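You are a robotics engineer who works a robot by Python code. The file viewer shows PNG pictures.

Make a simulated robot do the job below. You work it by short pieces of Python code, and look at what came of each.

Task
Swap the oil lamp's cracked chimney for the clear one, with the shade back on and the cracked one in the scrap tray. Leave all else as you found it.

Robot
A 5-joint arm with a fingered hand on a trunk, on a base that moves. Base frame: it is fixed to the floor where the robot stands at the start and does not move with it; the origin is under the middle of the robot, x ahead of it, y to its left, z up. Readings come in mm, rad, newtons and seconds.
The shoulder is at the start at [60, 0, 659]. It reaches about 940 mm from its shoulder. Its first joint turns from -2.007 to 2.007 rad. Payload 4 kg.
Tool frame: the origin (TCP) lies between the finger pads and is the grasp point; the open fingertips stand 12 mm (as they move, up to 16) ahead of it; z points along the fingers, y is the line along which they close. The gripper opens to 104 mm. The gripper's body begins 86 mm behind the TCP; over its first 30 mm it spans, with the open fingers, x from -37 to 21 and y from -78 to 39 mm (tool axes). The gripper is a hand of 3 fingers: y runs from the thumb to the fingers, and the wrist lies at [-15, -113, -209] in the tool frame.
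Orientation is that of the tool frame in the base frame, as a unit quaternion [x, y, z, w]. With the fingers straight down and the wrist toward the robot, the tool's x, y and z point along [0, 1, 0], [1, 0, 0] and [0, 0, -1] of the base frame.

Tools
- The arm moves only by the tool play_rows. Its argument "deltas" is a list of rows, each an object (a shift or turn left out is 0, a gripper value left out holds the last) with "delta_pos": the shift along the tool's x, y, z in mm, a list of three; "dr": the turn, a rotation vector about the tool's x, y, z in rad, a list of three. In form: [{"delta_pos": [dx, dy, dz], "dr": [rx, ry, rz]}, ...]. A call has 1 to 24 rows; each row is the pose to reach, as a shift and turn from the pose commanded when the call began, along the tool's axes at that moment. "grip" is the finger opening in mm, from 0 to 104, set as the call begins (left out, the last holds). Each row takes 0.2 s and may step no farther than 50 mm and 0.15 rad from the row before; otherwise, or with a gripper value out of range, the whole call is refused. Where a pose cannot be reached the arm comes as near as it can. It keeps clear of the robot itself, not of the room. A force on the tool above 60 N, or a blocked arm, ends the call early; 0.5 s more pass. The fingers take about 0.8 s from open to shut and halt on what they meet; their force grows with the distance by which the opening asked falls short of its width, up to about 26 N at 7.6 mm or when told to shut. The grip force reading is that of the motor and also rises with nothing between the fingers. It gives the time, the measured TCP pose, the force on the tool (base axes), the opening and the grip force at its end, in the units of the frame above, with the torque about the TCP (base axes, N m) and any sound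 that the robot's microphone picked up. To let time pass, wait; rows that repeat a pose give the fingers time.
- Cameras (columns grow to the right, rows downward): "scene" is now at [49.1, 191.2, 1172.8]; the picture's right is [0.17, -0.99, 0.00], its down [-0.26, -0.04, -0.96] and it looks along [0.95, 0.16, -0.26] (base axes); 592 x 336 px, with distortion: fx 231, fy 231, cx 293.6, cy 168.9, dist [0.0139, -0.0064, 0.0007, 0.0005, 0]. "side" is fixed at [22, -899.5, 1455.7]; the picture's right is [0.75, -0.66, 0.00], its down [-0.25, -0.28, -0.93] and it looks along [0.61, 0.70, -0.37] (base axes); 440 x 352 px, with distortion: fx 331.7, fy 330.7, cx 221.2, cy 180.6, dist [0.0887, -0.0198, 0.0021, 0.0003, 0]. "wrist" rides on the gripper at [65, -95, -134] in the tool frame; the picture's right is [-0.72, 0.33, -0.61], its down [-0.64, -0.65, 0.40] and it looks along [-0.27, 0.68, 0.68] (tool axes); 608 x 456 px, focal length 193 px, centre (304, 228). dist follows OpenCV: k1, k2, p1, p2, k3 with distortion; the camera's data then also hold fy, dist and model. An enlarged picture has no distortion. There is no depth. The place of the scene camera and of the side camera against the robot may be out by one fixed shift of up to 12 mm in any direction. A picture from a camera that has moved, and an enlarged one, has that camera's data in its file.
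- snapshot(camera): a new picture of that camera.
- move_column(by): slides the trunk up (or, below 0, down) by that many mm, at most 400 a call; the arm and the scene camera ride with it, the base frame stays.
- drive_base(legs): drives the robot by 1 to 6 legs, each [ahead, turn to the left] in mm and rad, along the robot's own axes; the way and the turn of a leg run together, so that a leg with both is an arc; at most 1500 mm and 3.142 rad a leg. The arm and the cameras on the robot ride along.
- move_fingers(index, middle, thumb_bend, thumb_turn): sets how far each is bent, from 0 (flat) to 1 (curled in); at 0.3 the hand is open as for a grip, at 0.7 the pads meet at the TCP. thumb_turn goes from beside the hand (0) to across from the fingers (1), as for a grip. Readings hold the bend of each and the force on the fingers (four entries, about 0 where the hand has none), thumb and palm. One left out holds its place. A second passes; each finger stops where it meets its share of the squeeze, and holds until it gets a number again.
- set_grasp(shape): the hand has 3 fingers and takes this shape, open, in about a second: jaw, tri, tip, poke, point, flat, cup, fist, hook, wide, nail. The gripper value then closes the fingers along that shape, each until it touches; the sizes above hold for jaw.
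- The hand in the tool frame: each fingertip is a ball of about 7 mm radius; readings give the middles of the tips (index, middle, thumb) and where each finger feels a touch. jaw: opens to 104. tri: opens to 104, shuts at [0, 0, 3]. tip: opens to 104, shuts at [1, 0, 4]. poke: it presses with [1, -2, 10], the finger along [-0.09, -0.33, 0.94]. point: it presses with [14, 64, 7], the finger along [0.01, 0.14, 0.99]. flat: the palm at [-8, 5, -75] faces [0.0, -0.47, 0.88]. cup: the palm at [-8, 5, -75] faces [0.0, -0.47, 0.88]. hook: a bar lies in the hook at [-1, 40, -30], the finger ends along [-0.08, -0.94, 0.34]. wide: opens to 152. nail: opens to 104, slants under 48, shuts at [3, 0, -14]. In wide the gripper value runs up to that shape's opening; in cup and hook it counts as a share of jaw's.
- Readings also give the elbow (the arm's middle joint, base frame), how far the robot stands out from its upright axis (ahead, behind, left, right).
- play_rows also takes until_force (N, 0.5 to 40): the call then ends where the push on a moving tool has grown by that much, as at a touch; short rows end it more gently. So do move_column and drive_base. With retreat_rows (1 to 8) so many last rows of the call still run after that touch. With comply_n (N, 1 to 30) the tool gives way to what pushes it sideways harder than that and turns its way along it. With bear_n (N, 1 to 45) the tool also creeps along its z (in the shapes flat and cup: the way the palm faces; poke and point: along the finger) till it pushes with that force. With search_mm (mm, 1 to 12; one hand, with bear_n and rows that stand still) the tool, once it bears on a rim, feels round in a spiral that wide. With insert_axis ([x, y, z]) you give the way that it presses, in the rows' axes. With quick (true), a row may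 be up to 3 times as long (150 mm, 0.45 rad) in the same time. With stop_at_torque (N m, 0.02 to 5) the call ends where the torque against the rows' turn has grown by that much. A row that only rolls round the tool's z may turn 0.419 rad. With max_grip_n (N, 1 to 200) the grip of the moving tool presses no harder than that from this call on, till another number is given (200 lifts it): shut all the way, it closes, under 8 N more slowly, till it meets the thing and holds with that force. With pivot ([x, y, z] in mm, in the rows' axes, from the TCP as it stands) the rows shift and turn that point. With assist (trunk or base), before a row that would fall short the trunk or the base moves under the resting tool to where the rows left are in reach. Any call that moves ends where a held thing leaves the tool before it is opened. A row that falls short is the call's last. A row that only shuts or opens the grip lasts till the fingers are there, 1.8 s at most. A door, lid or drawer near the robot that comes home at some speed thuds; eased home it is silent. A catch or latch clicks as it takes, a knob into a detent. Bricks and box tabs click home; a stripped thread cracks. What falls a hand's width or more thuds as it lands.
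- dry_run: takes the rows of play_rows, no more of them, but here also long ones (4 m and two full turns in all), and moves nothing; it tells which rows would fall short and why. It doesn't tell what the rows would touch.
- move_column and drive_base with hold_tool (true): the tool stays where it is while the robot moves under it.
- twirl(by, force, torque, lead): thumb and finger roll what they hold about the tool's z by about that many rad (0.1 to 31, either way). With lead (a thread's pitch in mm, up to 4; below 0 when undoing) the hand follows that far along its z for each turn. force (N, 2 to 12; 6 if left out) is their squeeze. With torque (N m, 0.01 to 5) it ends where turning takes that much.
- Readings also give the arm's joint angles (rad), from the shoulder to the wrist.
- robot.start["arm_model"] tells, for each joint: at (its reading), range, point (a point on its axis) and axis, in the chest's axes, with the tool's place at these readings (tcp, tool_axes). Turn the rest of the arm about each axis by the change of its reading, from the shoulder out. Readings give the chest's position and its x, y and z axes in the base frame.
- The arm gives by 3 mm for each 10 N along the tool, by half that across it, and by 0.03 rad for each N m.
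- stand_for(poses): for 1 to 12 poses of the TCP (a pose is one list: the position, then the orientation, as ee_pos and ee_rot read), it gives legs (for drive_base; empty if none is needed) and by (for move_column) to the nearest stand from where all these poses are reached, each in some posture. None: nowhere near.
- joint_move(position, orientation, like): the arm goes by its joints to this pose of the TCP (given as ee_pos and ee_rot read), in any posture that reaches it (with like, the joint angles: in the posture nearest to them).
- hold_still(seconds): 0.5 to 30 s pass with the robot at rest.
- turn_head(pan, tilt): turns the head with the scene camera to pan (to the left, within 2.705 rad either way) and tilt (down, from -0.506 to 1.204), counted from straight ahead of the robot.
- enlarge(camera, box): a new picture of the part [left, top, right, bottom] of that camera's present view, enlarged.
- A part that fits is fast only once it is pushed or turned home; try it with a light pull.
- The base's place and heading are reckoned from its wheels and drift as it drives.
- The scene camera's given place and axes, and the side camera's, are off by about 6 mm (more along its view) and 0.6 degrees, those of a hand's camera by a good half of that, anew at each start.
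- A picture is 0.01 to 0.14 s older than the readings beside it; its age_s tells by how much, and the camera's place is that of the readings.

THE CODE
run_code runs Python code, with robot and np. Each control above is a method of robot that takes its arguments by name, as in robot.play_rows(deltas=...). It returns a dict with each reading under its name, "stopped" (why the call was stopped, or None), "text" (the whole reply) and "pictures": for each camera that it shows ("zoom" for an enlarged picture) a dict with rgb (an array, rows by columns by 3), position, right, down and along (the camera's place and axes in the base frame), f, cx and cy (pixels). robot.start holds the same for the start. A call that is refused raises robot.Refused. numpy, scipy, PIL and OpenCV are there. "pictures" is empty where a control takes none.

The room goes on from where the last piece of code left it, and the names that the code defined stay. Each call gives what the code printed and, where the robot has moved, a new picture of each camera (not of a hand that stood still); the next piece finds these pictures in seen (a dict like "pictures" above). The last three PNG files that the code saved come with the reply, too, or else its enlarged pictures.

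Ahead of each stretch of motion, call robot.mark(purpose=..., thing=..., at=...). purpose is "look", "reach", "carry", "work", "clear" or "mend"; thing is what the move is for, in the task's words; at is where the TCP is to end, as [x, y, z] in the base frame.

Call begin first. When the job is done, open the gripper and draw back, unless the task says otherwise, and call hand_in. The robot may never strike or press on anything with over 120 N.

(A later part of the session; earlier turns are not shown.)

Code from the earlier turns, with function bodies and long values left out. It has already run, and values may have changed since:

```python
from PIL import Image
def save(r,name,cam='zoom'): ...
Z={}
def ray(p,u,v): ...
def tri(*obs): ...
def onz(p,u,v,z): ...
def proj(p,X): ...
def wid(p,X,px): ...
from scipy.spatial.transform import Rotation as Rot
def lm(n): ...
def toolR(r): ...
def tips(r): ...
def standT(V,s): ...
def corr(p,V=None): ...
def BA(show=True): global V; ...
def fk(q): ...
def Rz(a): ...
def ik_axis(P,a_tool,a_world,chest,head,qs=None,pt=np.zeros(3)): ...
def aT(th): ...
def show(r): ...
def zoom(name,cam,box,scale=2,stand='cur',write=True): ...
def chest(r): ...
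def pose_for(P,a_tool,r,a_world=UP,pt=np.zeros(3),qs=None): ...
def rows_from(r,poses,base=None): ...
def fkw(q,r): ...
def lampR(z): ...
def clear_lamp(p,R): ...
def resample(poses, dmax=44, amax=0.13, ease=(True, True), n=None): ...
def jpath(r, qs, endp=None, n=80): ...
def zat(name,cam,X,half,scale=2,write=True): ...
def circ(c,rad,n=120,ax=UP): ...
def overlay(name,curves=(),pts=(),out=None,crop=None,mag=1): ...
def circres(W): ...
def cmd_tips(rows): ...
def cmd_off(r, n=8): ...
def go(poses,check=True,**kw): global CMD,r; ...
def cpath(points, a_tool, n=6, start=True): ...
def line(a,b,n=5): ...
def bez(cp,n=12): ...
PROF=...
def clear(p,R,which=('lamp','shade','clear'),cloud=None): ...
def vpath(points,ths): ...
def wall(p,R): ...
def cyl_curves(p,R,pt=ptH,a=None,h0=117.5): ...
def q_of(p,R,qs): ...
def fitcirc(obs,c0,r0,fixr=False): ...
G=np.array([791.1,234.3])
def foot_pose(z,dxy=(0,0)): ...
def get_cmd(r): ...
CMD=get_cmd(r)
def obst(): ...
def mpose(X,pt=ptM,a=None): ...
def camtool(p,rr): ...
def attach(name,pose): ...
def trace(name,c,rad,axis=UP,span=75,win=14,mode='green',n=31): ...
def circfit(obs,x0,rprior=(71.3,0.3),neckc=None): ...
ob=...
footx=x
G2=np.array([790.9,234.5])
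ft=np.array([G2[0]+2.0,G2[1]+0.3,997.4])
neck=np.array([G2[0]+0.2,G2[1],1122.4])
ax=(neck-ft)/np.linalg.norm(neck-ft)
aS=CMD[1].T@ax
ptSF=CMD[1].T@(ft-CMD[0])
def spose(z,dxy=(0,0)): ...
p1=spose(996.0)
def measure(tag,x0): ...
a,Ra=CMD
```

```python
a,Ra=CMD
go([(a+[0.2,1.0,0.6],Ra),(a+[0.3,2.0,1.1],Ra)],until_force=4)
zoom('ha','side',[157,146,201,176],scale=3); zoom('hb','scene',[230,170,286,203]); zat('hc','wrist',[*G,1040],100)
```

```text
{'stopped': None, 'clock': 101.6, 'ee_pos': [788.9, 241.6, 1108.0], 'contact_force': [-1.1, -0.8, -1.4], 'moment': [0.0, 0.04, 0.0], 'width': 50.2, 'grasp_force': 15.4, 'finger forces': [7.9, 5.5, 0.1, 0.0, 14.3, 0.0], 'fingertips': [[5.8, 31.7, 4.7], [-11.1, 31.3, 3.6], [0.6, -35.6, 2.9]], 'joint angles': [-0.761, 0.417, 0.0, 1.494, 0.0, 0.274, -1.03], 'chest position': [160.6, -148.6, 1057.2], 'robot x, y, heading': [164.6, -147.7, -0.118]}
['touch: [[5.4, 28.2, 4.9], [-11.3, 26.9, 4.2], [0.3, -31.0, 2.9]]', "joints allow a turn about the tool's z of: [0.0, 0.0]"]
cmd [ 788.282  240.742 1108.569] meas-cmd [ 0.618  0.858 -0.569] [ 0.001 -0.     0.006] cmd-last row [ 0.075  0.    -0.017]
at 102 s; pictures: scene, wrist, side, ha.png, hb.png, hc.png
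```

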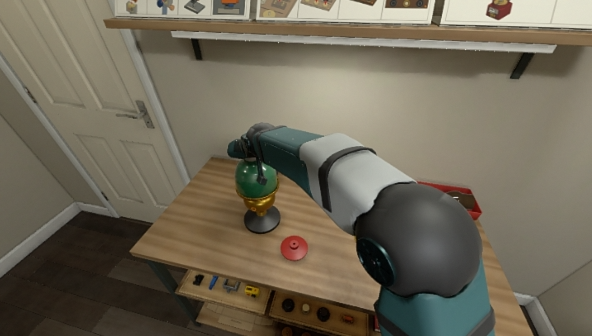

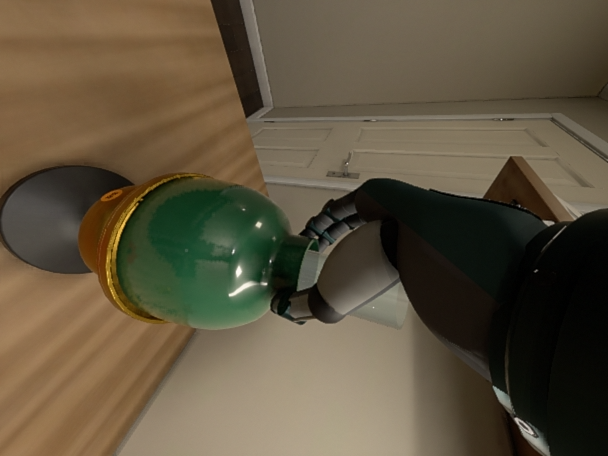

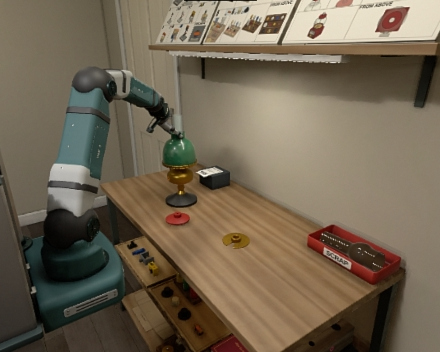

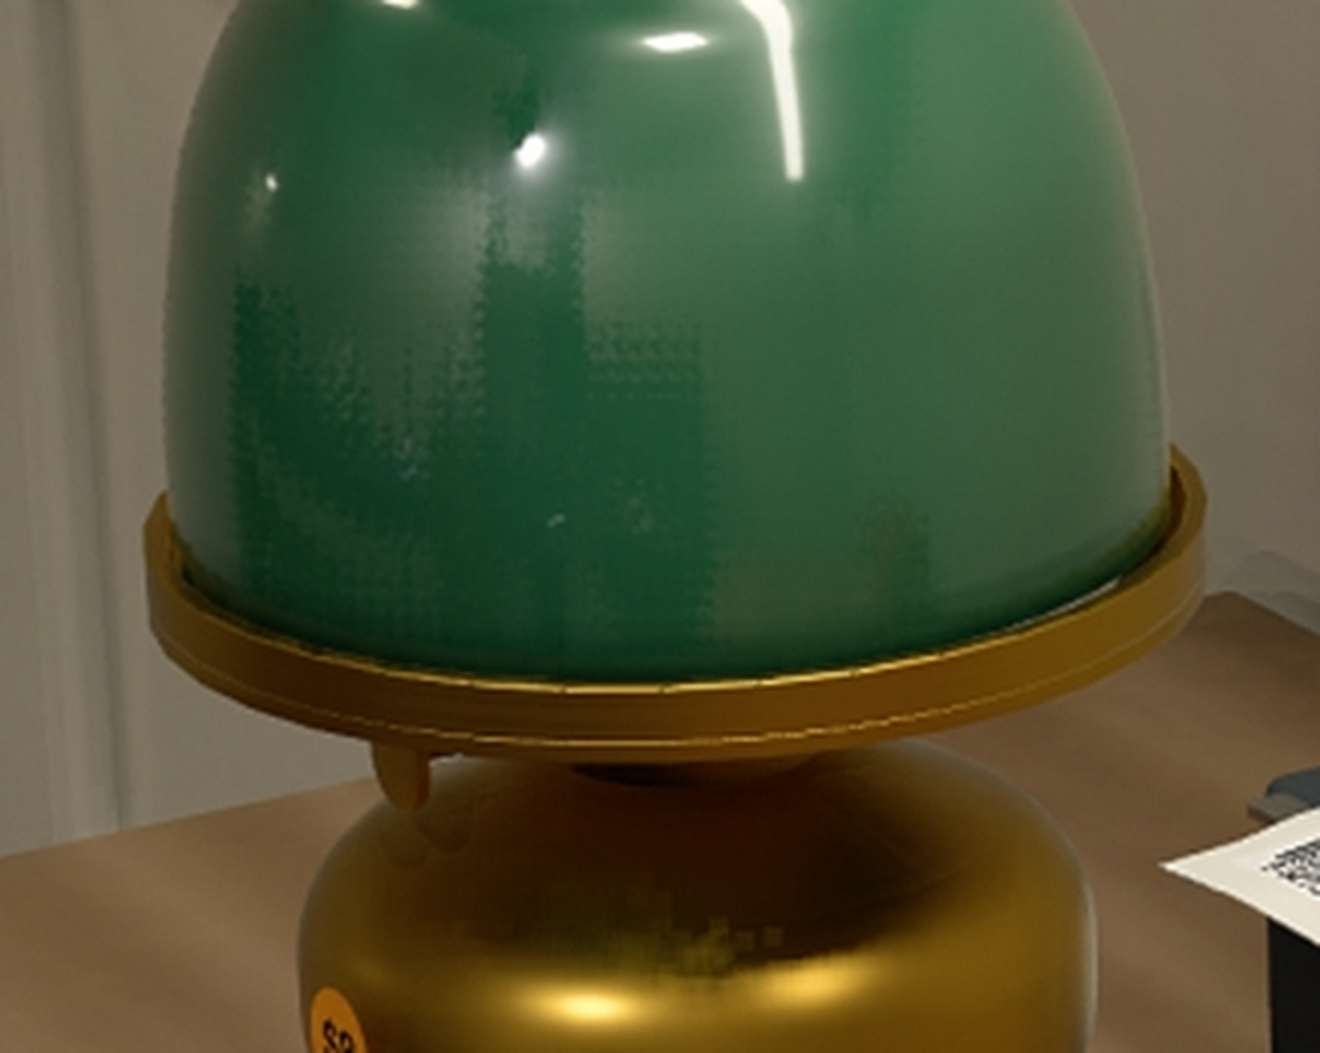

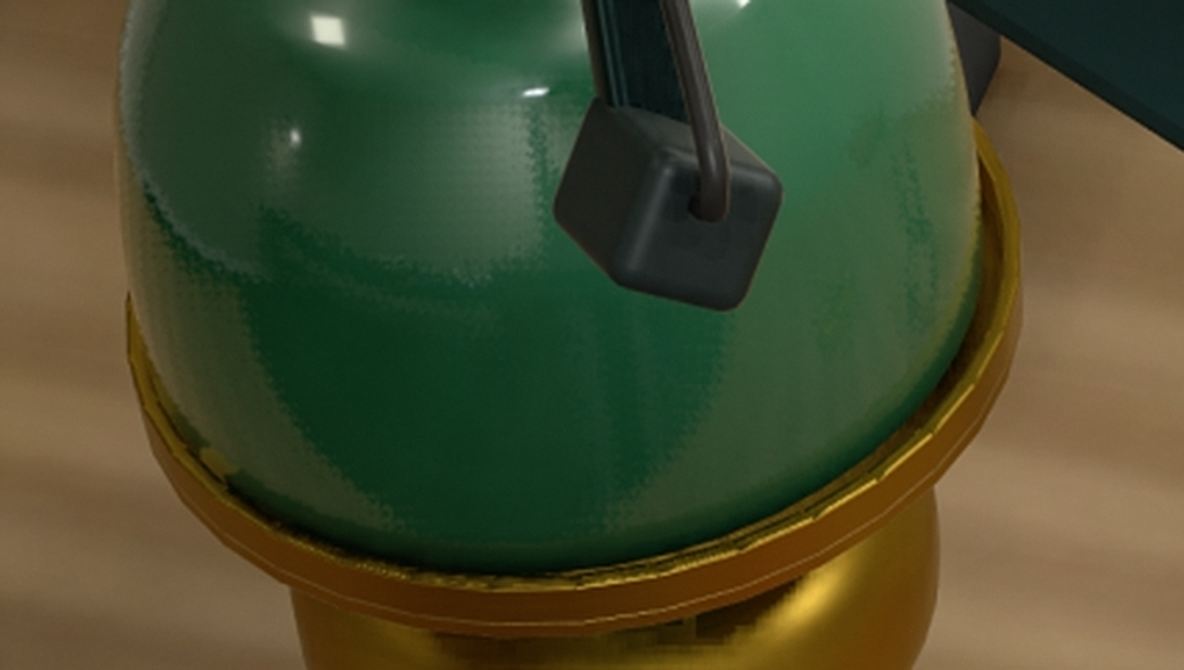

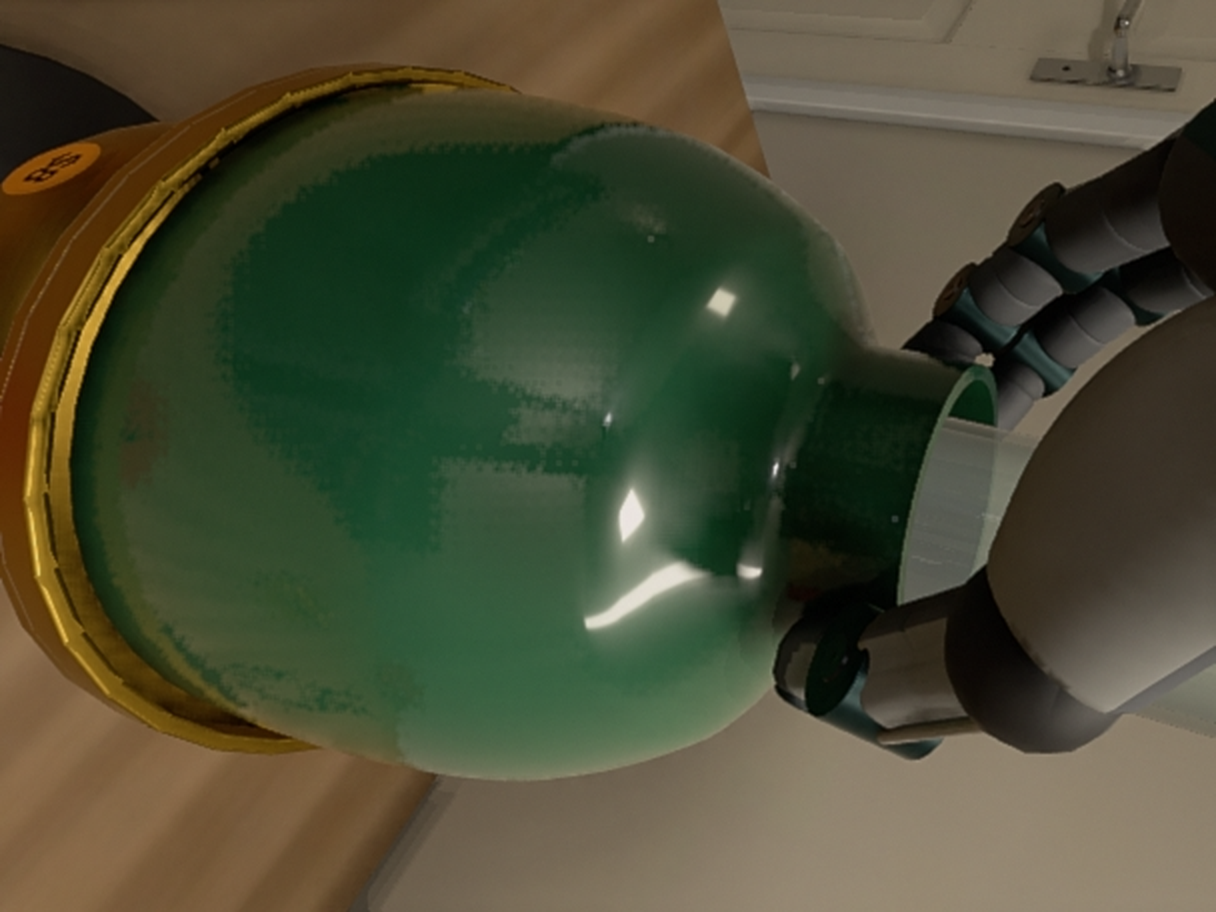

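```python
x=np.array([792,237.8,993,71.6,0,0])
for it in range(2):
    ax=np.array([x[4],x[5],1]); ax/=np.linalg.norm(ax)
    ob=[(k,trace(k,x[:3],x[3],ax,span=68,win=10)) for k in ('ha','hb')]
    x,sdx,rms=circfit(ob,x,(71.6,0.1)); print(x,sdx,rms)
cur=[circ([*G2,993.5],76.0,900),circ([*G2,993.5],73.3,900),circ([*G2,985.5],73.3,900)]
overlay('new_scene',cur,out='r_a',crop=(50,150,650,670),mag=2); overlay('new_side',cur,out='r_b',crop=(30,180,840,520),mag=2); overlay('i3',cur,out='r_c',crop=(300,100,1100,900),mag=1)
```

```text
[791.534 236.816 992.515  71.533  -0.001  -0.001] [0.272 0.176 0.263 0.126 0.003 0.004] 1.1289376264330904
[791.466 236.926 992.716  71.566  -0.002  -0.005] [0.256 0.172 0.265 0.105 0.003 0.004] 0.9842844806216742
at 102 s; pictures: r_a.png, r_b.png, r_c.png
```

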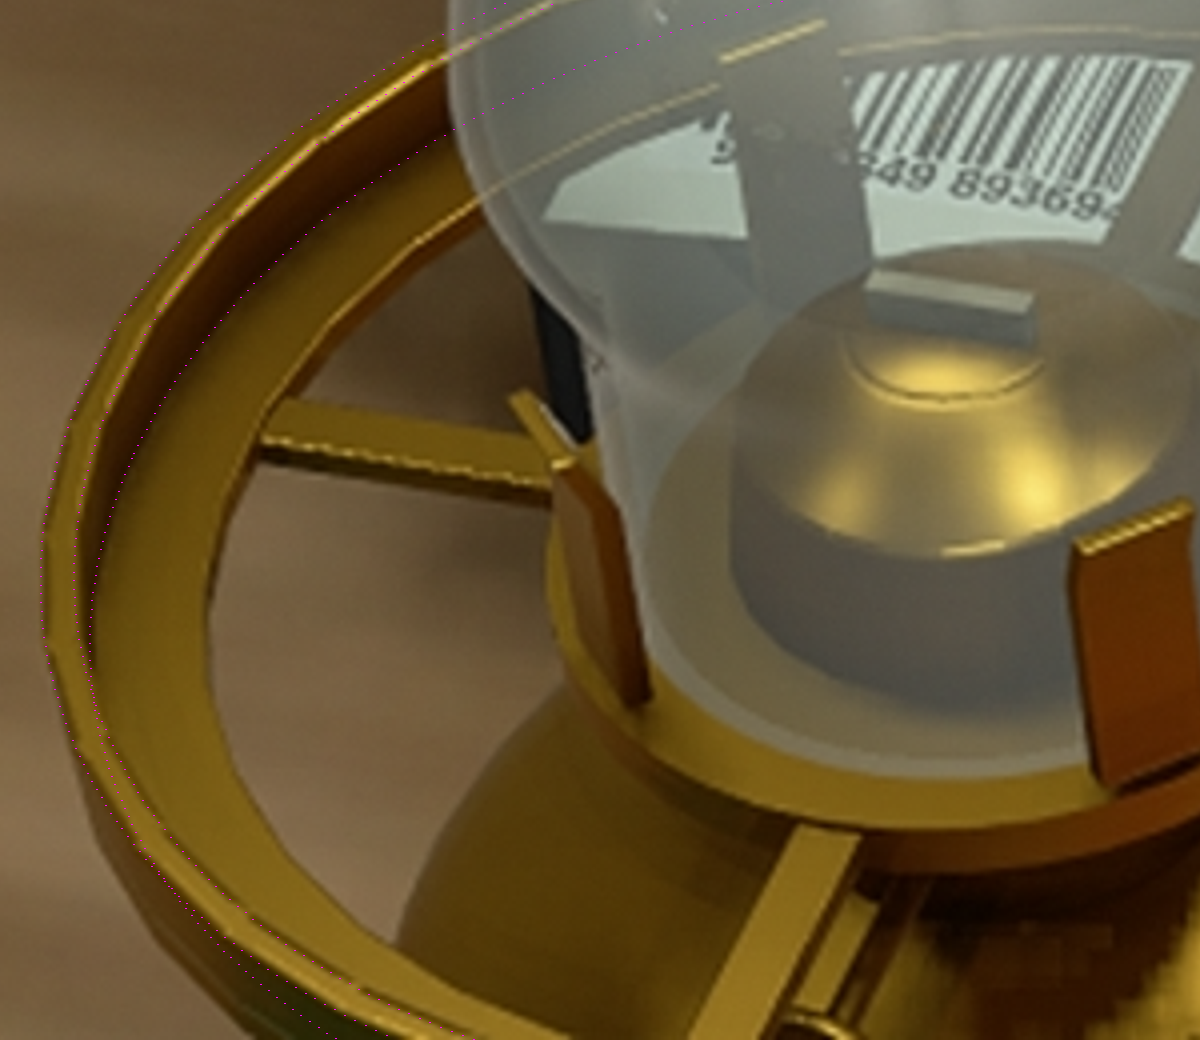

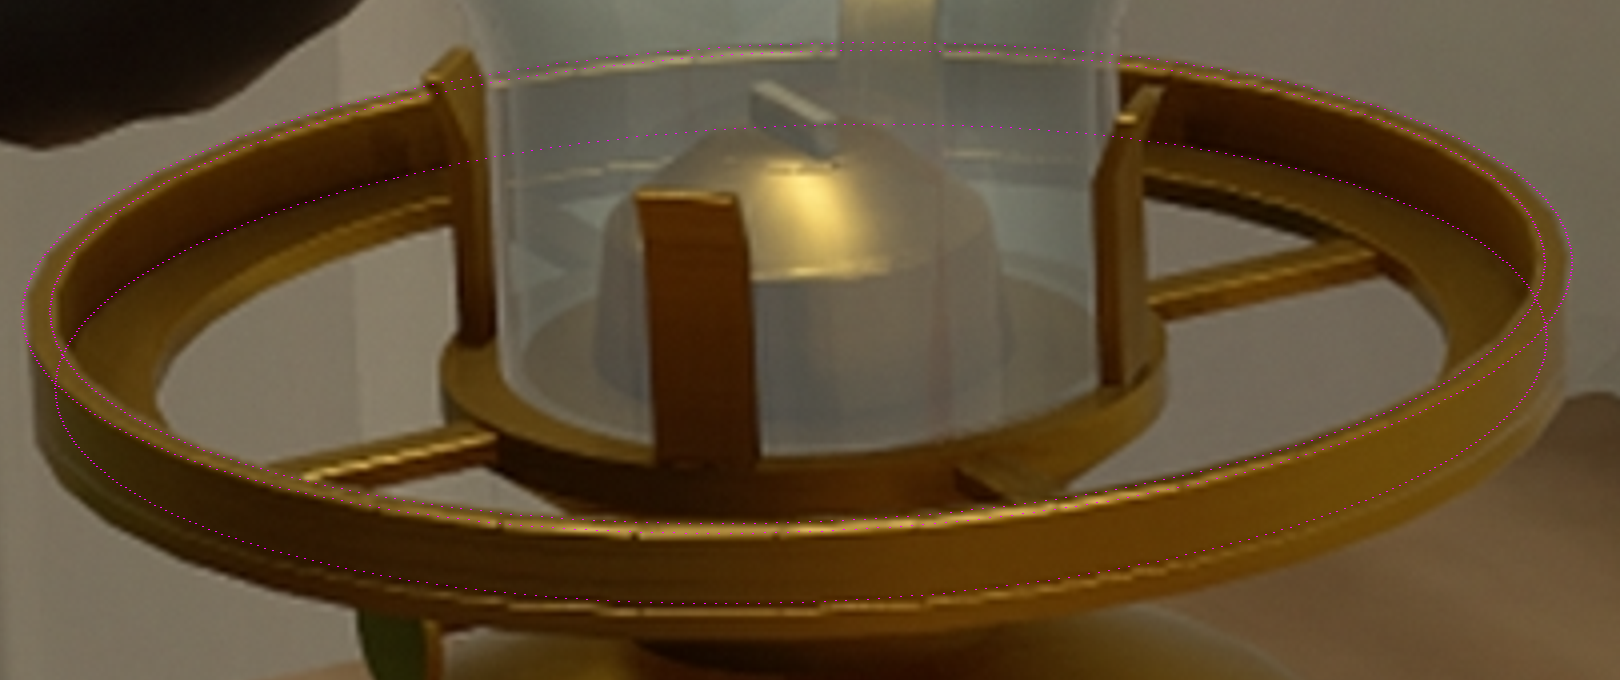

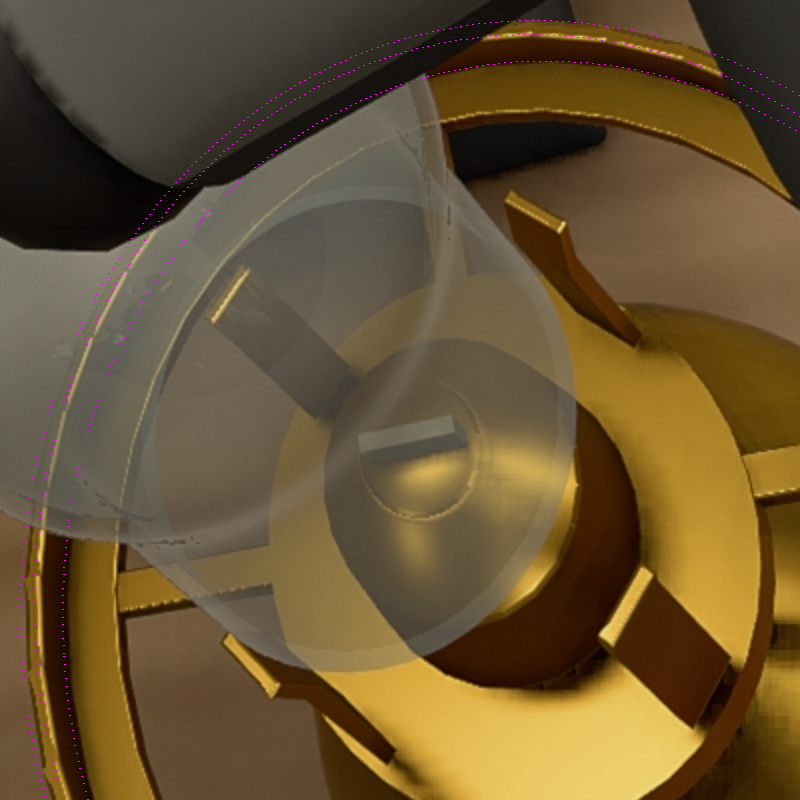

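```python
a,Ra=CMD
go([(a+d,Ra) for d in ([0,-0.6,-1.5],[-0.3,-1.8,-2.6],[-0.6,-3.2,-3.0],[-0.9,-4.6,-3.2])],until_force=7)
zoom('ha','side',[157,146,201,176],scale=3); zoom('hb','scene',[230,170,286,203]); zoom('fa','side',[150,108,210,172])
```

```text
{'stopped': None, 'clock': 103.5, 'ee_pos': [787.7, 235.8, 1105.0], 'contact_force': [0.2, -0.2, -3.7], 'moment': [0.06, 0.01, -0.02], 'width': 50.2, 'grasp_force': 14.9, 'finger forces': [8.5, 5.3, 0.1, 0.0, 13.8, 0.1], 'fingertips': [[5.8, 31.7, 4.7], [-11.1, 31.3, 3.6], [0.6, -35.6, 2.9]], 'joint angles': [-0.754, 0.408, 0.0, 1.515, 0.0, 0.262, -1.033], 'chest position': [160.6, -148.6, 1057.2], 'robot x, y, heading': [164.6, -147.7, -0.118]}
['touch: [[5.0, 27.9, 5.1], [-10.3, 26.4, 4.8], [0.7, -31.6, 2.5]]', "joints allow a turn about the tool's z of: [0.0, 0.0]"]
cmd [ 787.407  236.075 1105.277] meas-cmd [ 0.293 -0.275 -0.277] [-0.002 -0.003  0.001] cmd-last row [ 0.025 -0.067 -0.092]
at 104 s; pictures: scene, wrist, side, ha.png, hb.png, fa.png
```

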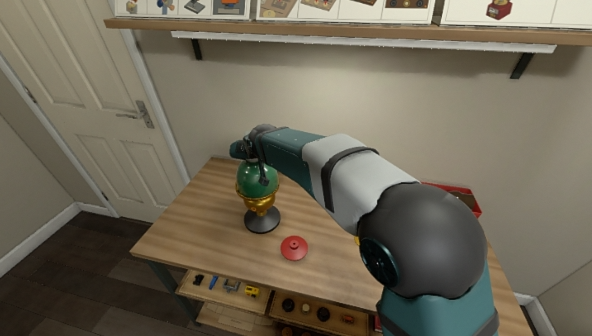

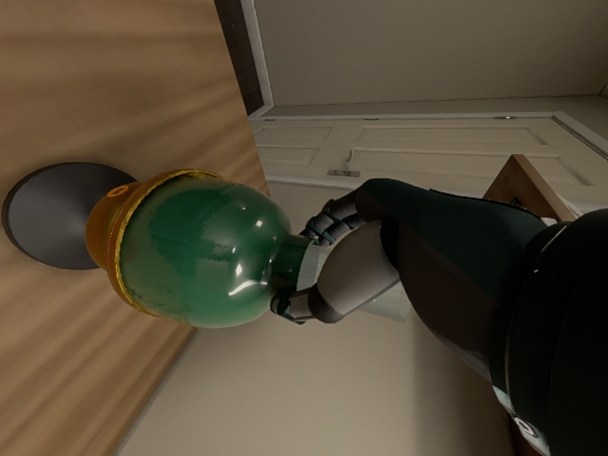

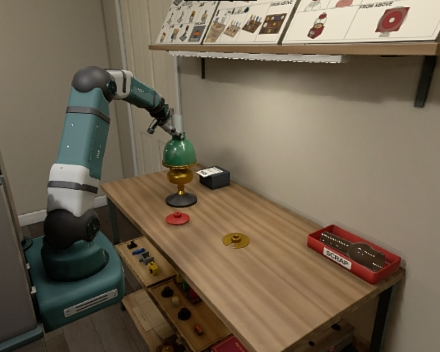

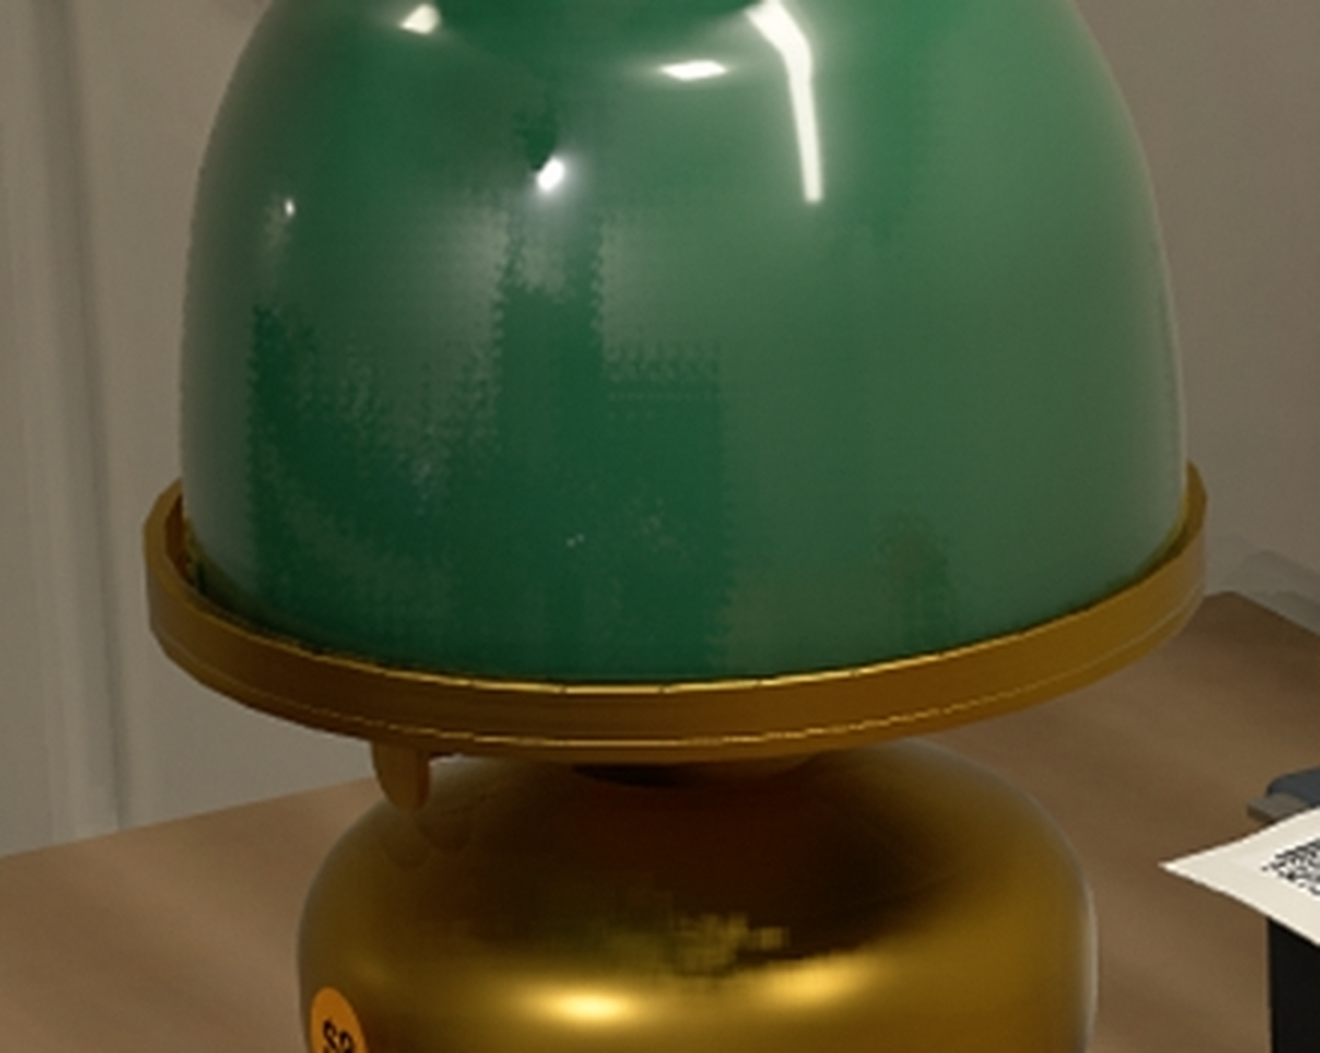

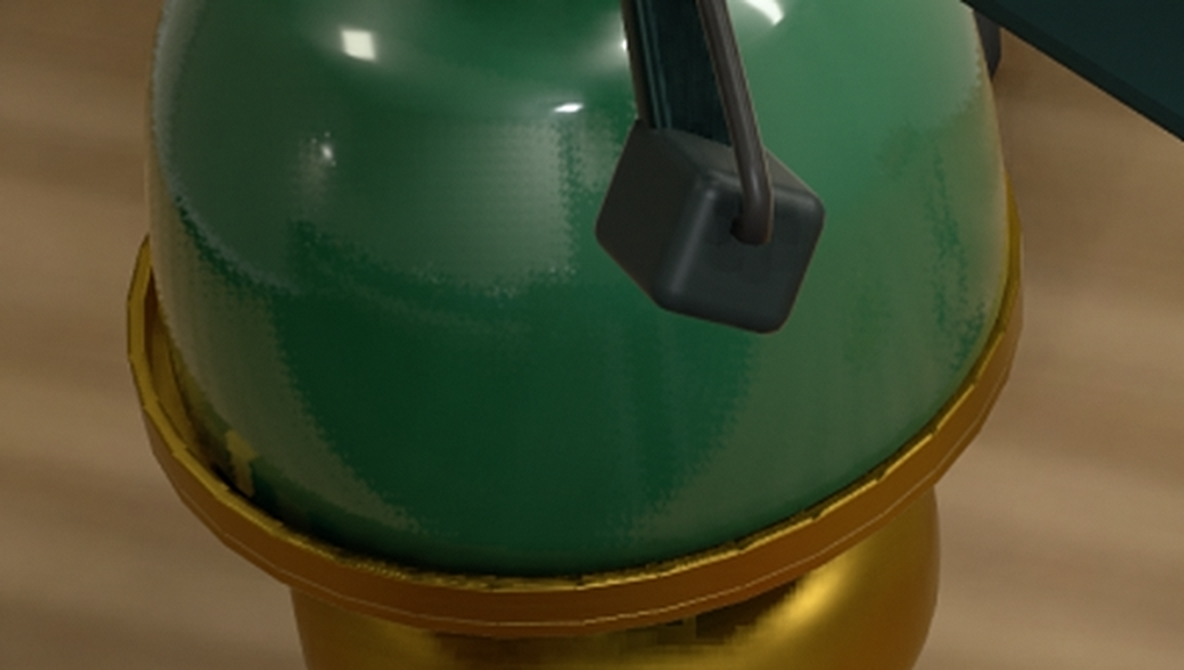

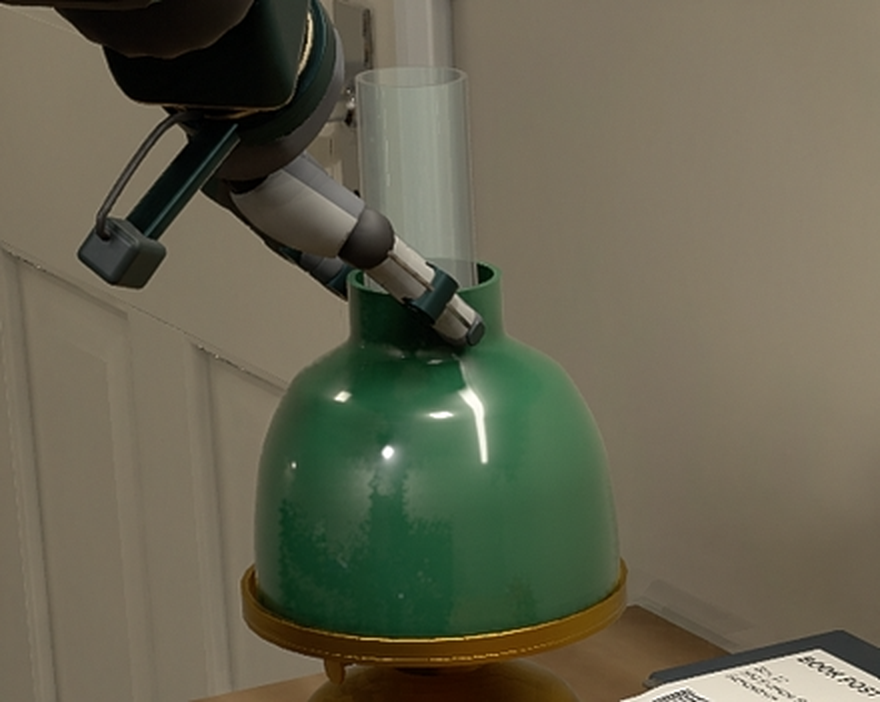

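```python
a,Ra=CMD
robot.mark(purpose='carry',thing='shade',at=[787.2,236.8,1100.])
go([(a+[-0.3,0.7,-d],Ra) for d in np.arange(1.3,9.2,1.3)],until_force=5)
zoom('ha','side',[157,146,201,176],scale=3); zoom('fa','side',[150,108,210,172]); zoom('hb','scene',[230,170,286,203])
```

```text
{'stopped': "stopped in row 7: the force on the tool changed by as much as was asked; the commanded pose now lies on the row's line, as far along as the tool got", 'clock': 105.5, 'ee_pos': [787.4, 237.1, 1100.9], 'contact_force': [1.1, -1.3, -1.7], 'moment': [0.03, -0.01, -0.03], 'width': 49.8, 'grasp_force': 15.3, 'finger forces': [8.7, 6.2, 0.0, 0.0, 15.2, 0.0], 'fingertips': [[5.8, 31.7, 4.7], [-11.1, 31.3, 3.6], [0.3, -36.2, 2.6]], 'joint angles': [-0.757, 0.41, 0.0, 1.524, 0.0, 0.25, -1.031], 'chest position': [160.5, -148.7, 1057.2], 'robot x, y, heading': [164.6, -147.7, -0.118]}
['touch: [[5.0, 28.2, 4.9], [-10.7, 27.4, 4.0], [0.4, -31.3, 2.8]]', "joints allow a turn about the tool's z of: [0.0, 0.0]", "stopped in row 7: the force on the tool changed by as much as was asked; the commanded pose now lies on the row's line, as far along as the tool got"]
cmd [ 787.073  236.95  1099.902] meas-cmd [0.327 0.15  0.998] [ 0.001 -0.     0.001] cmd-last row [-0.033  0.175  3.725]
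at 105 s; pictures: scene, wrist, side, ha.png, fa.png, hb.png
```

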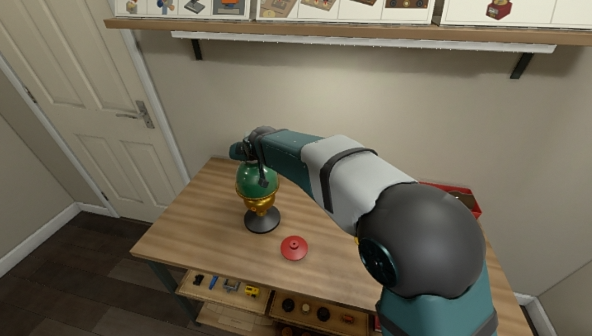

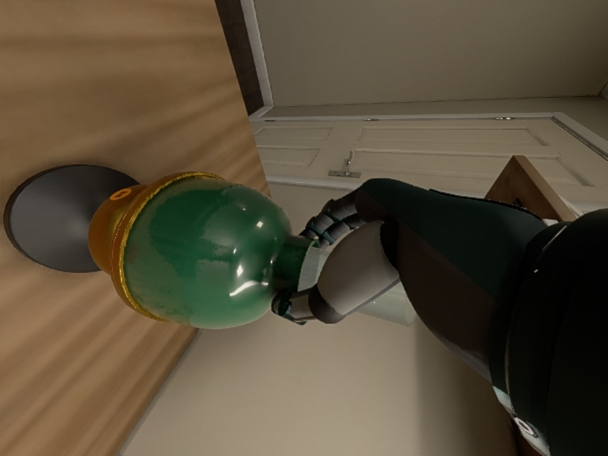

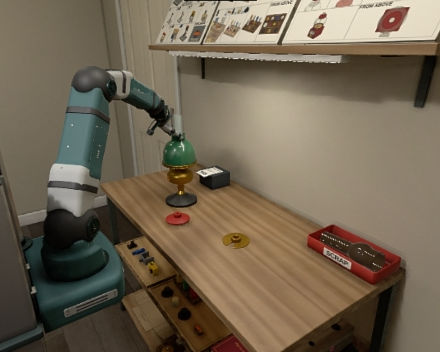

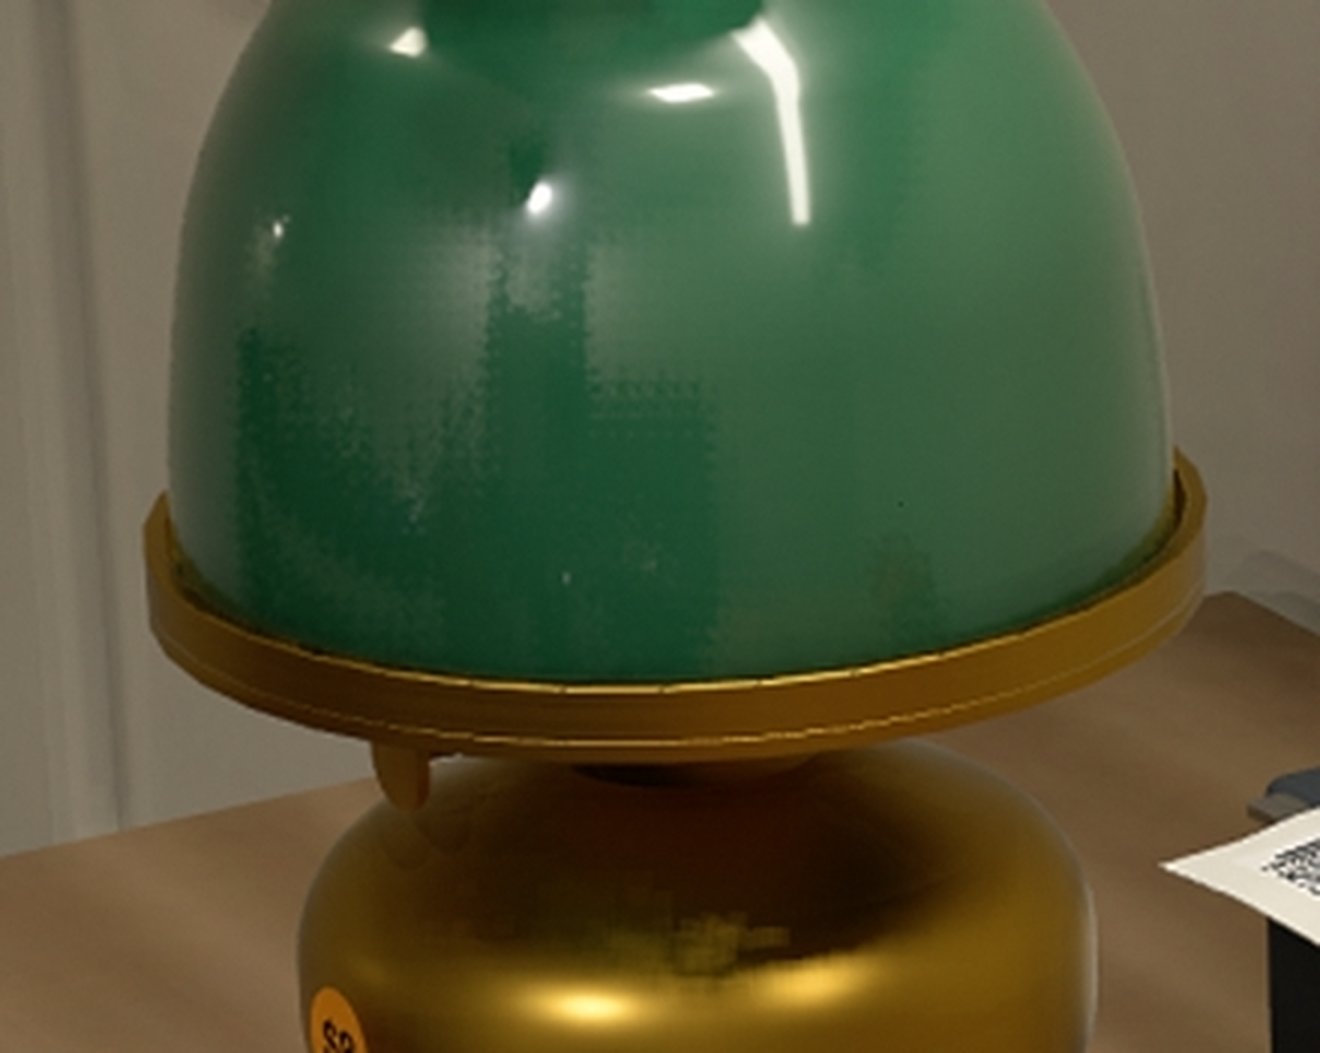

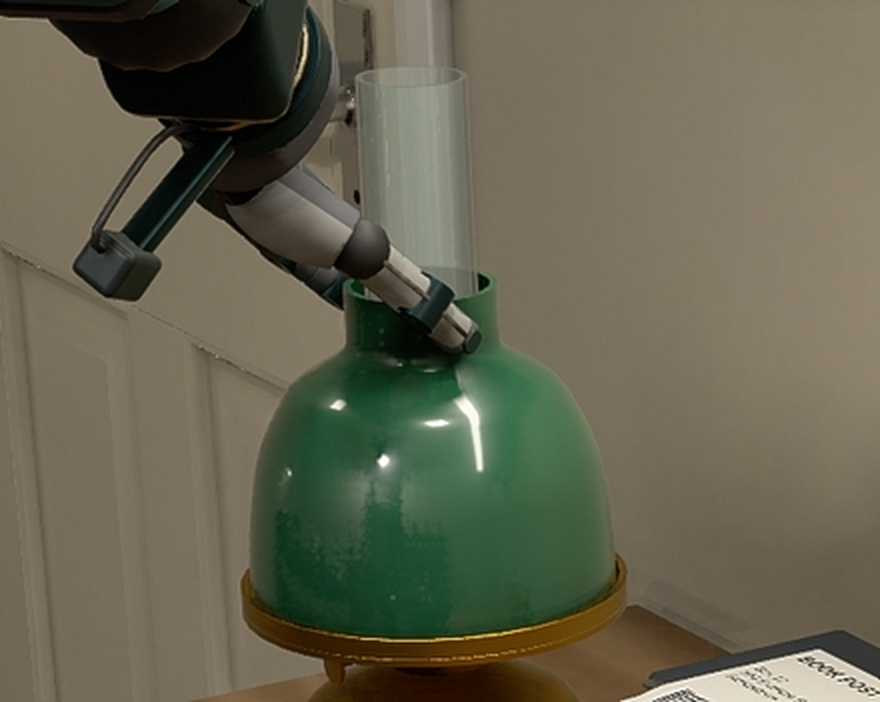

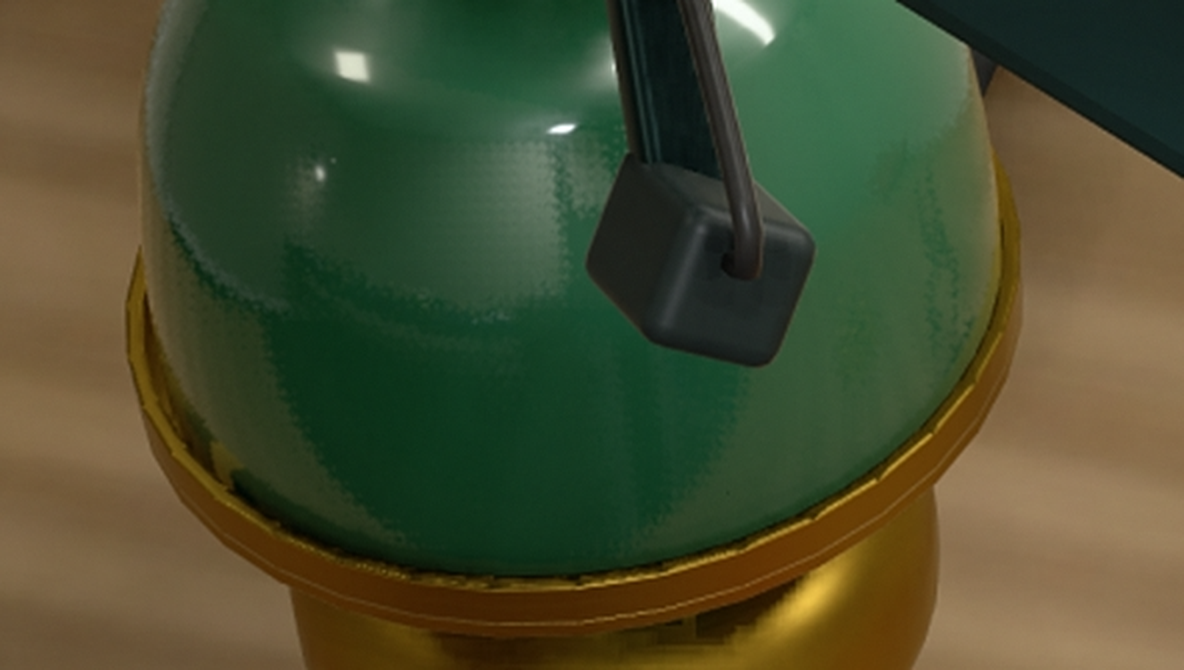

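```python
a,Ra=CMD
end=a+np.array([-190,-40,130])
robot.mark(purpose='clear',thing='shade',at=[float(x) for x in end])
r=robot.play_rows(deltas=[{'delta_pos':[0,0,0]}],grip=96); show(r)
assert r['width']>85
PROF['lamp']=([800,812,840,900,930,975,980,994,1030,1065,1082,1090,1111,1112,1190],[72,72,20,30,60,40,77,77,70,60,42,30,30,21,21])
pts=bez([a,a-Ra[:,2]*90,end],10)
P=resample([CMD]+[mpose(X,np.zeros(3))[:2] for X in pts],dmax=36)
print([clear(p,R,('lamp',))[0] for p,R in P])
go(P)
zoom('fa','side',[150,108,210,172],write=False); zoom('fb','scene',[215,120,305,240],write=False); zoom('fe','side',[150,150,210,212],write=False)
def cmp(n1,n2,out,k=1.5):
    a=np.hstack([Z[n1]['rgb'],Z[n2]['rgb']]); Image.fromarray(a).resize((int(a.shape[1]*k),int(a.shape[0]*k)),Image.LANCZOS).save(out)
cmp('d','fa','cmpA.png',1.8); cmp('e','fe','cmpB.png',1.8); zoom('ft','side',[295,210,415,300])
```

```text
{'stopped': None, 'clock': 106.6, 'ee_pos': [785.8, 237.7, 1100.7], 'contact_force': [1.1, 0.2, -0.1], 'moment': [-0.02, 0.05, -0.01], 'width': 95.7, 'grasp_force': 0.0, 'finger forces': [0.0, 0.0, 0.0, 0.1, 0.1, 0.1], 'fingertips': [[5.9, 51.1, 5.8], [-10.4, 55.5, 3.8], [-0.3, -55.9, 3.1]], 'joint angles': [-0.756, 0.41, 0.0, 1.525, 0.0, 0.25, -1.033], 'chest position': [160.4, -148.7, 1057.2], 'robot x, y, heading': [164.6, -147.7, -0.118]}
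['mean force: [0.22, 0.22, 0.03]', "joints allow a turn about the tool's z of: [0.0, 0.0]"]
[17, 26, 41, 56, 76, 100, 128, 149, 160]
{'stopped': None, 'clock': 109.0, 'ee_pos': [595.8, 195.4, 1229.6], 'contact_force': [0.3, -0.1, 0.0], 'moment': [0.03, -0.01, -0.04], 'width': 95.5, 'grasp_force': 0.0, 'finger forces': [0.0, 0.0, 0.0, 0.0, 0.1, 0.0], 'fingertips': [[6.6, 54.9, 3.4], [-10.4, 55.5, 3.8], [0.1, -56.3, 2.5]], 'joint angles': [-0.913, -0.171, 0.0, 1.878, 0.0, 0.449, -1.045], 'chest position': [160.4, -148.8, 1057.2], 'robot x, y, heading': [164.6, -147.8, -0.118]}
["joints allow a turn about the tool's z of: [0.0, 0.0]"]
cmd [ 597.077  196.769 1229.941] meas-cmd [-1.277 -1.369 -0.341] [ 0.003 -0.001  0.   ] cmd-last row [ 0.004 -0.181  0.039]
at 109 s; pictures: scene, wrist, side, cmpA.png, cmpB.png, ft.png
```

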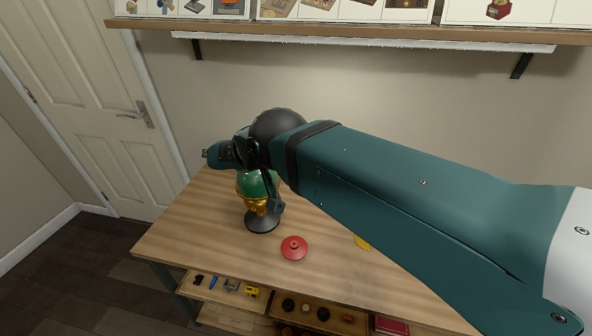

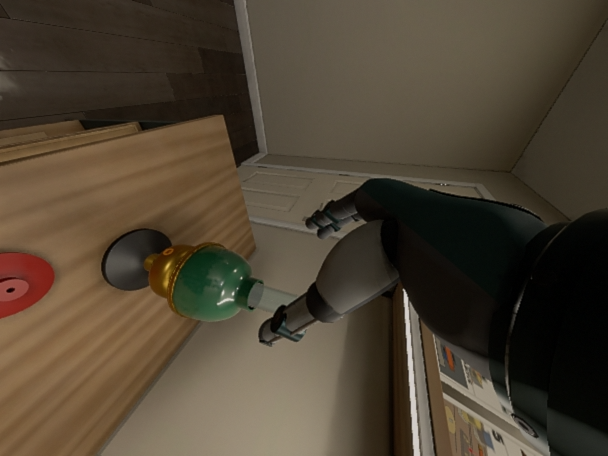

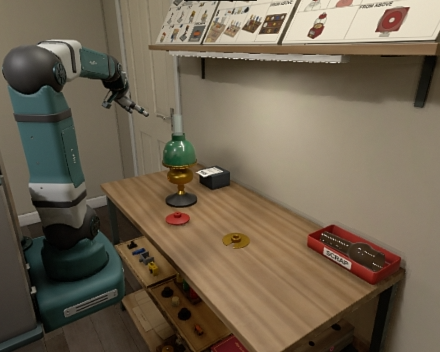

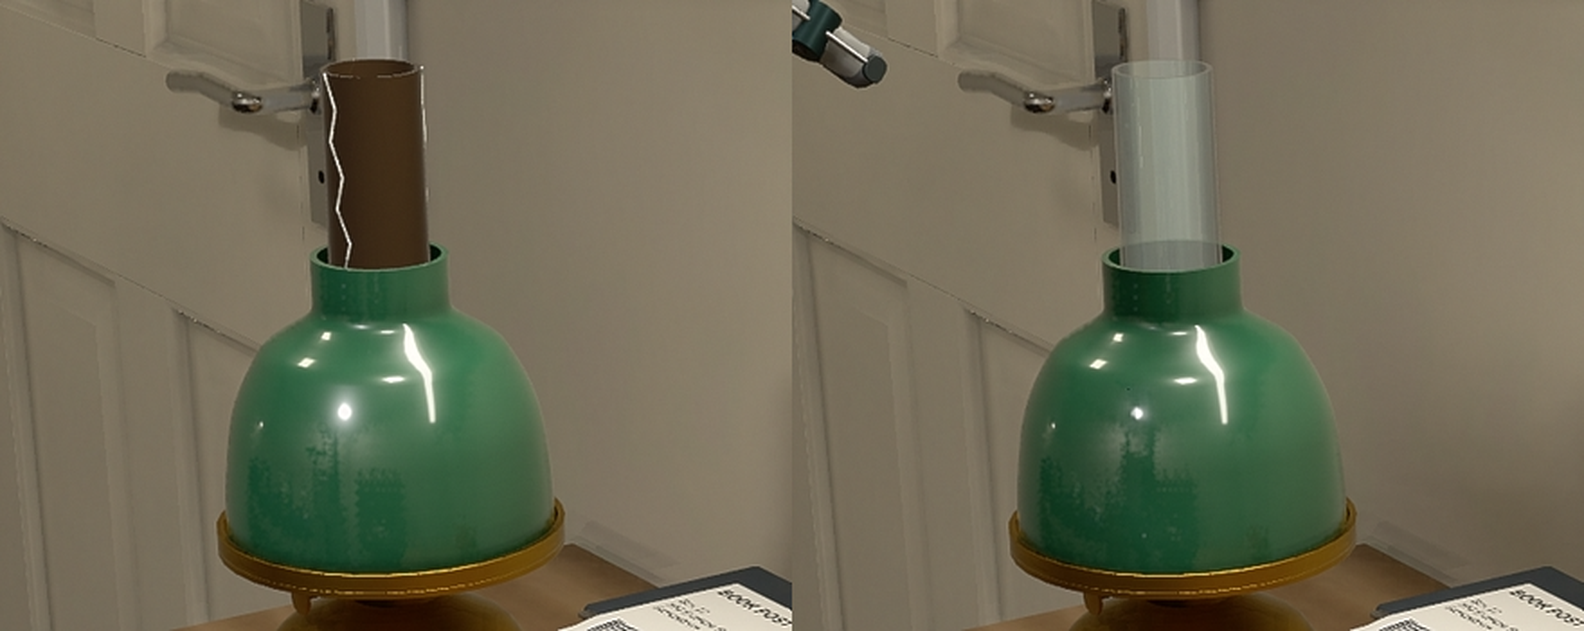

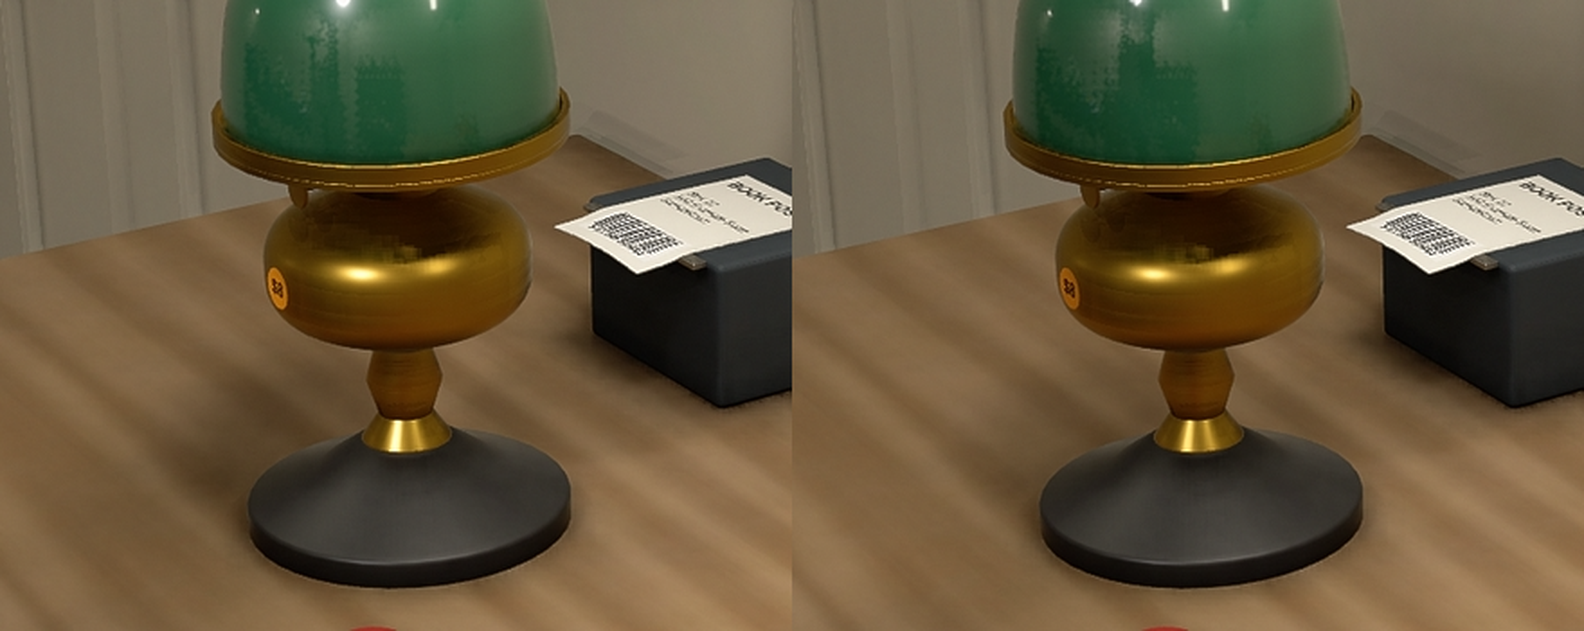

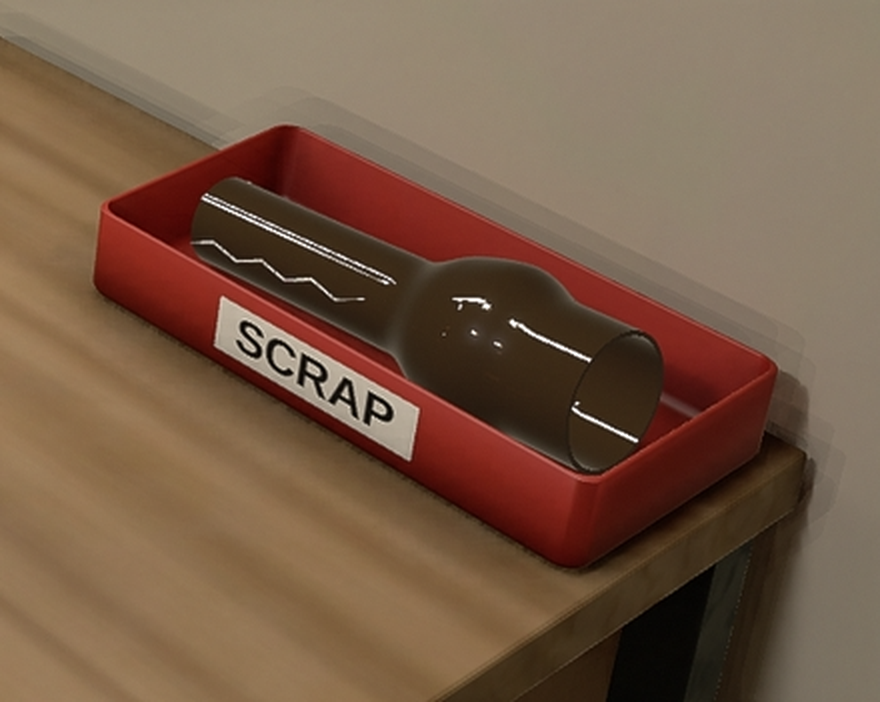

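Request:
hand_in()

```text
Handed in.
```

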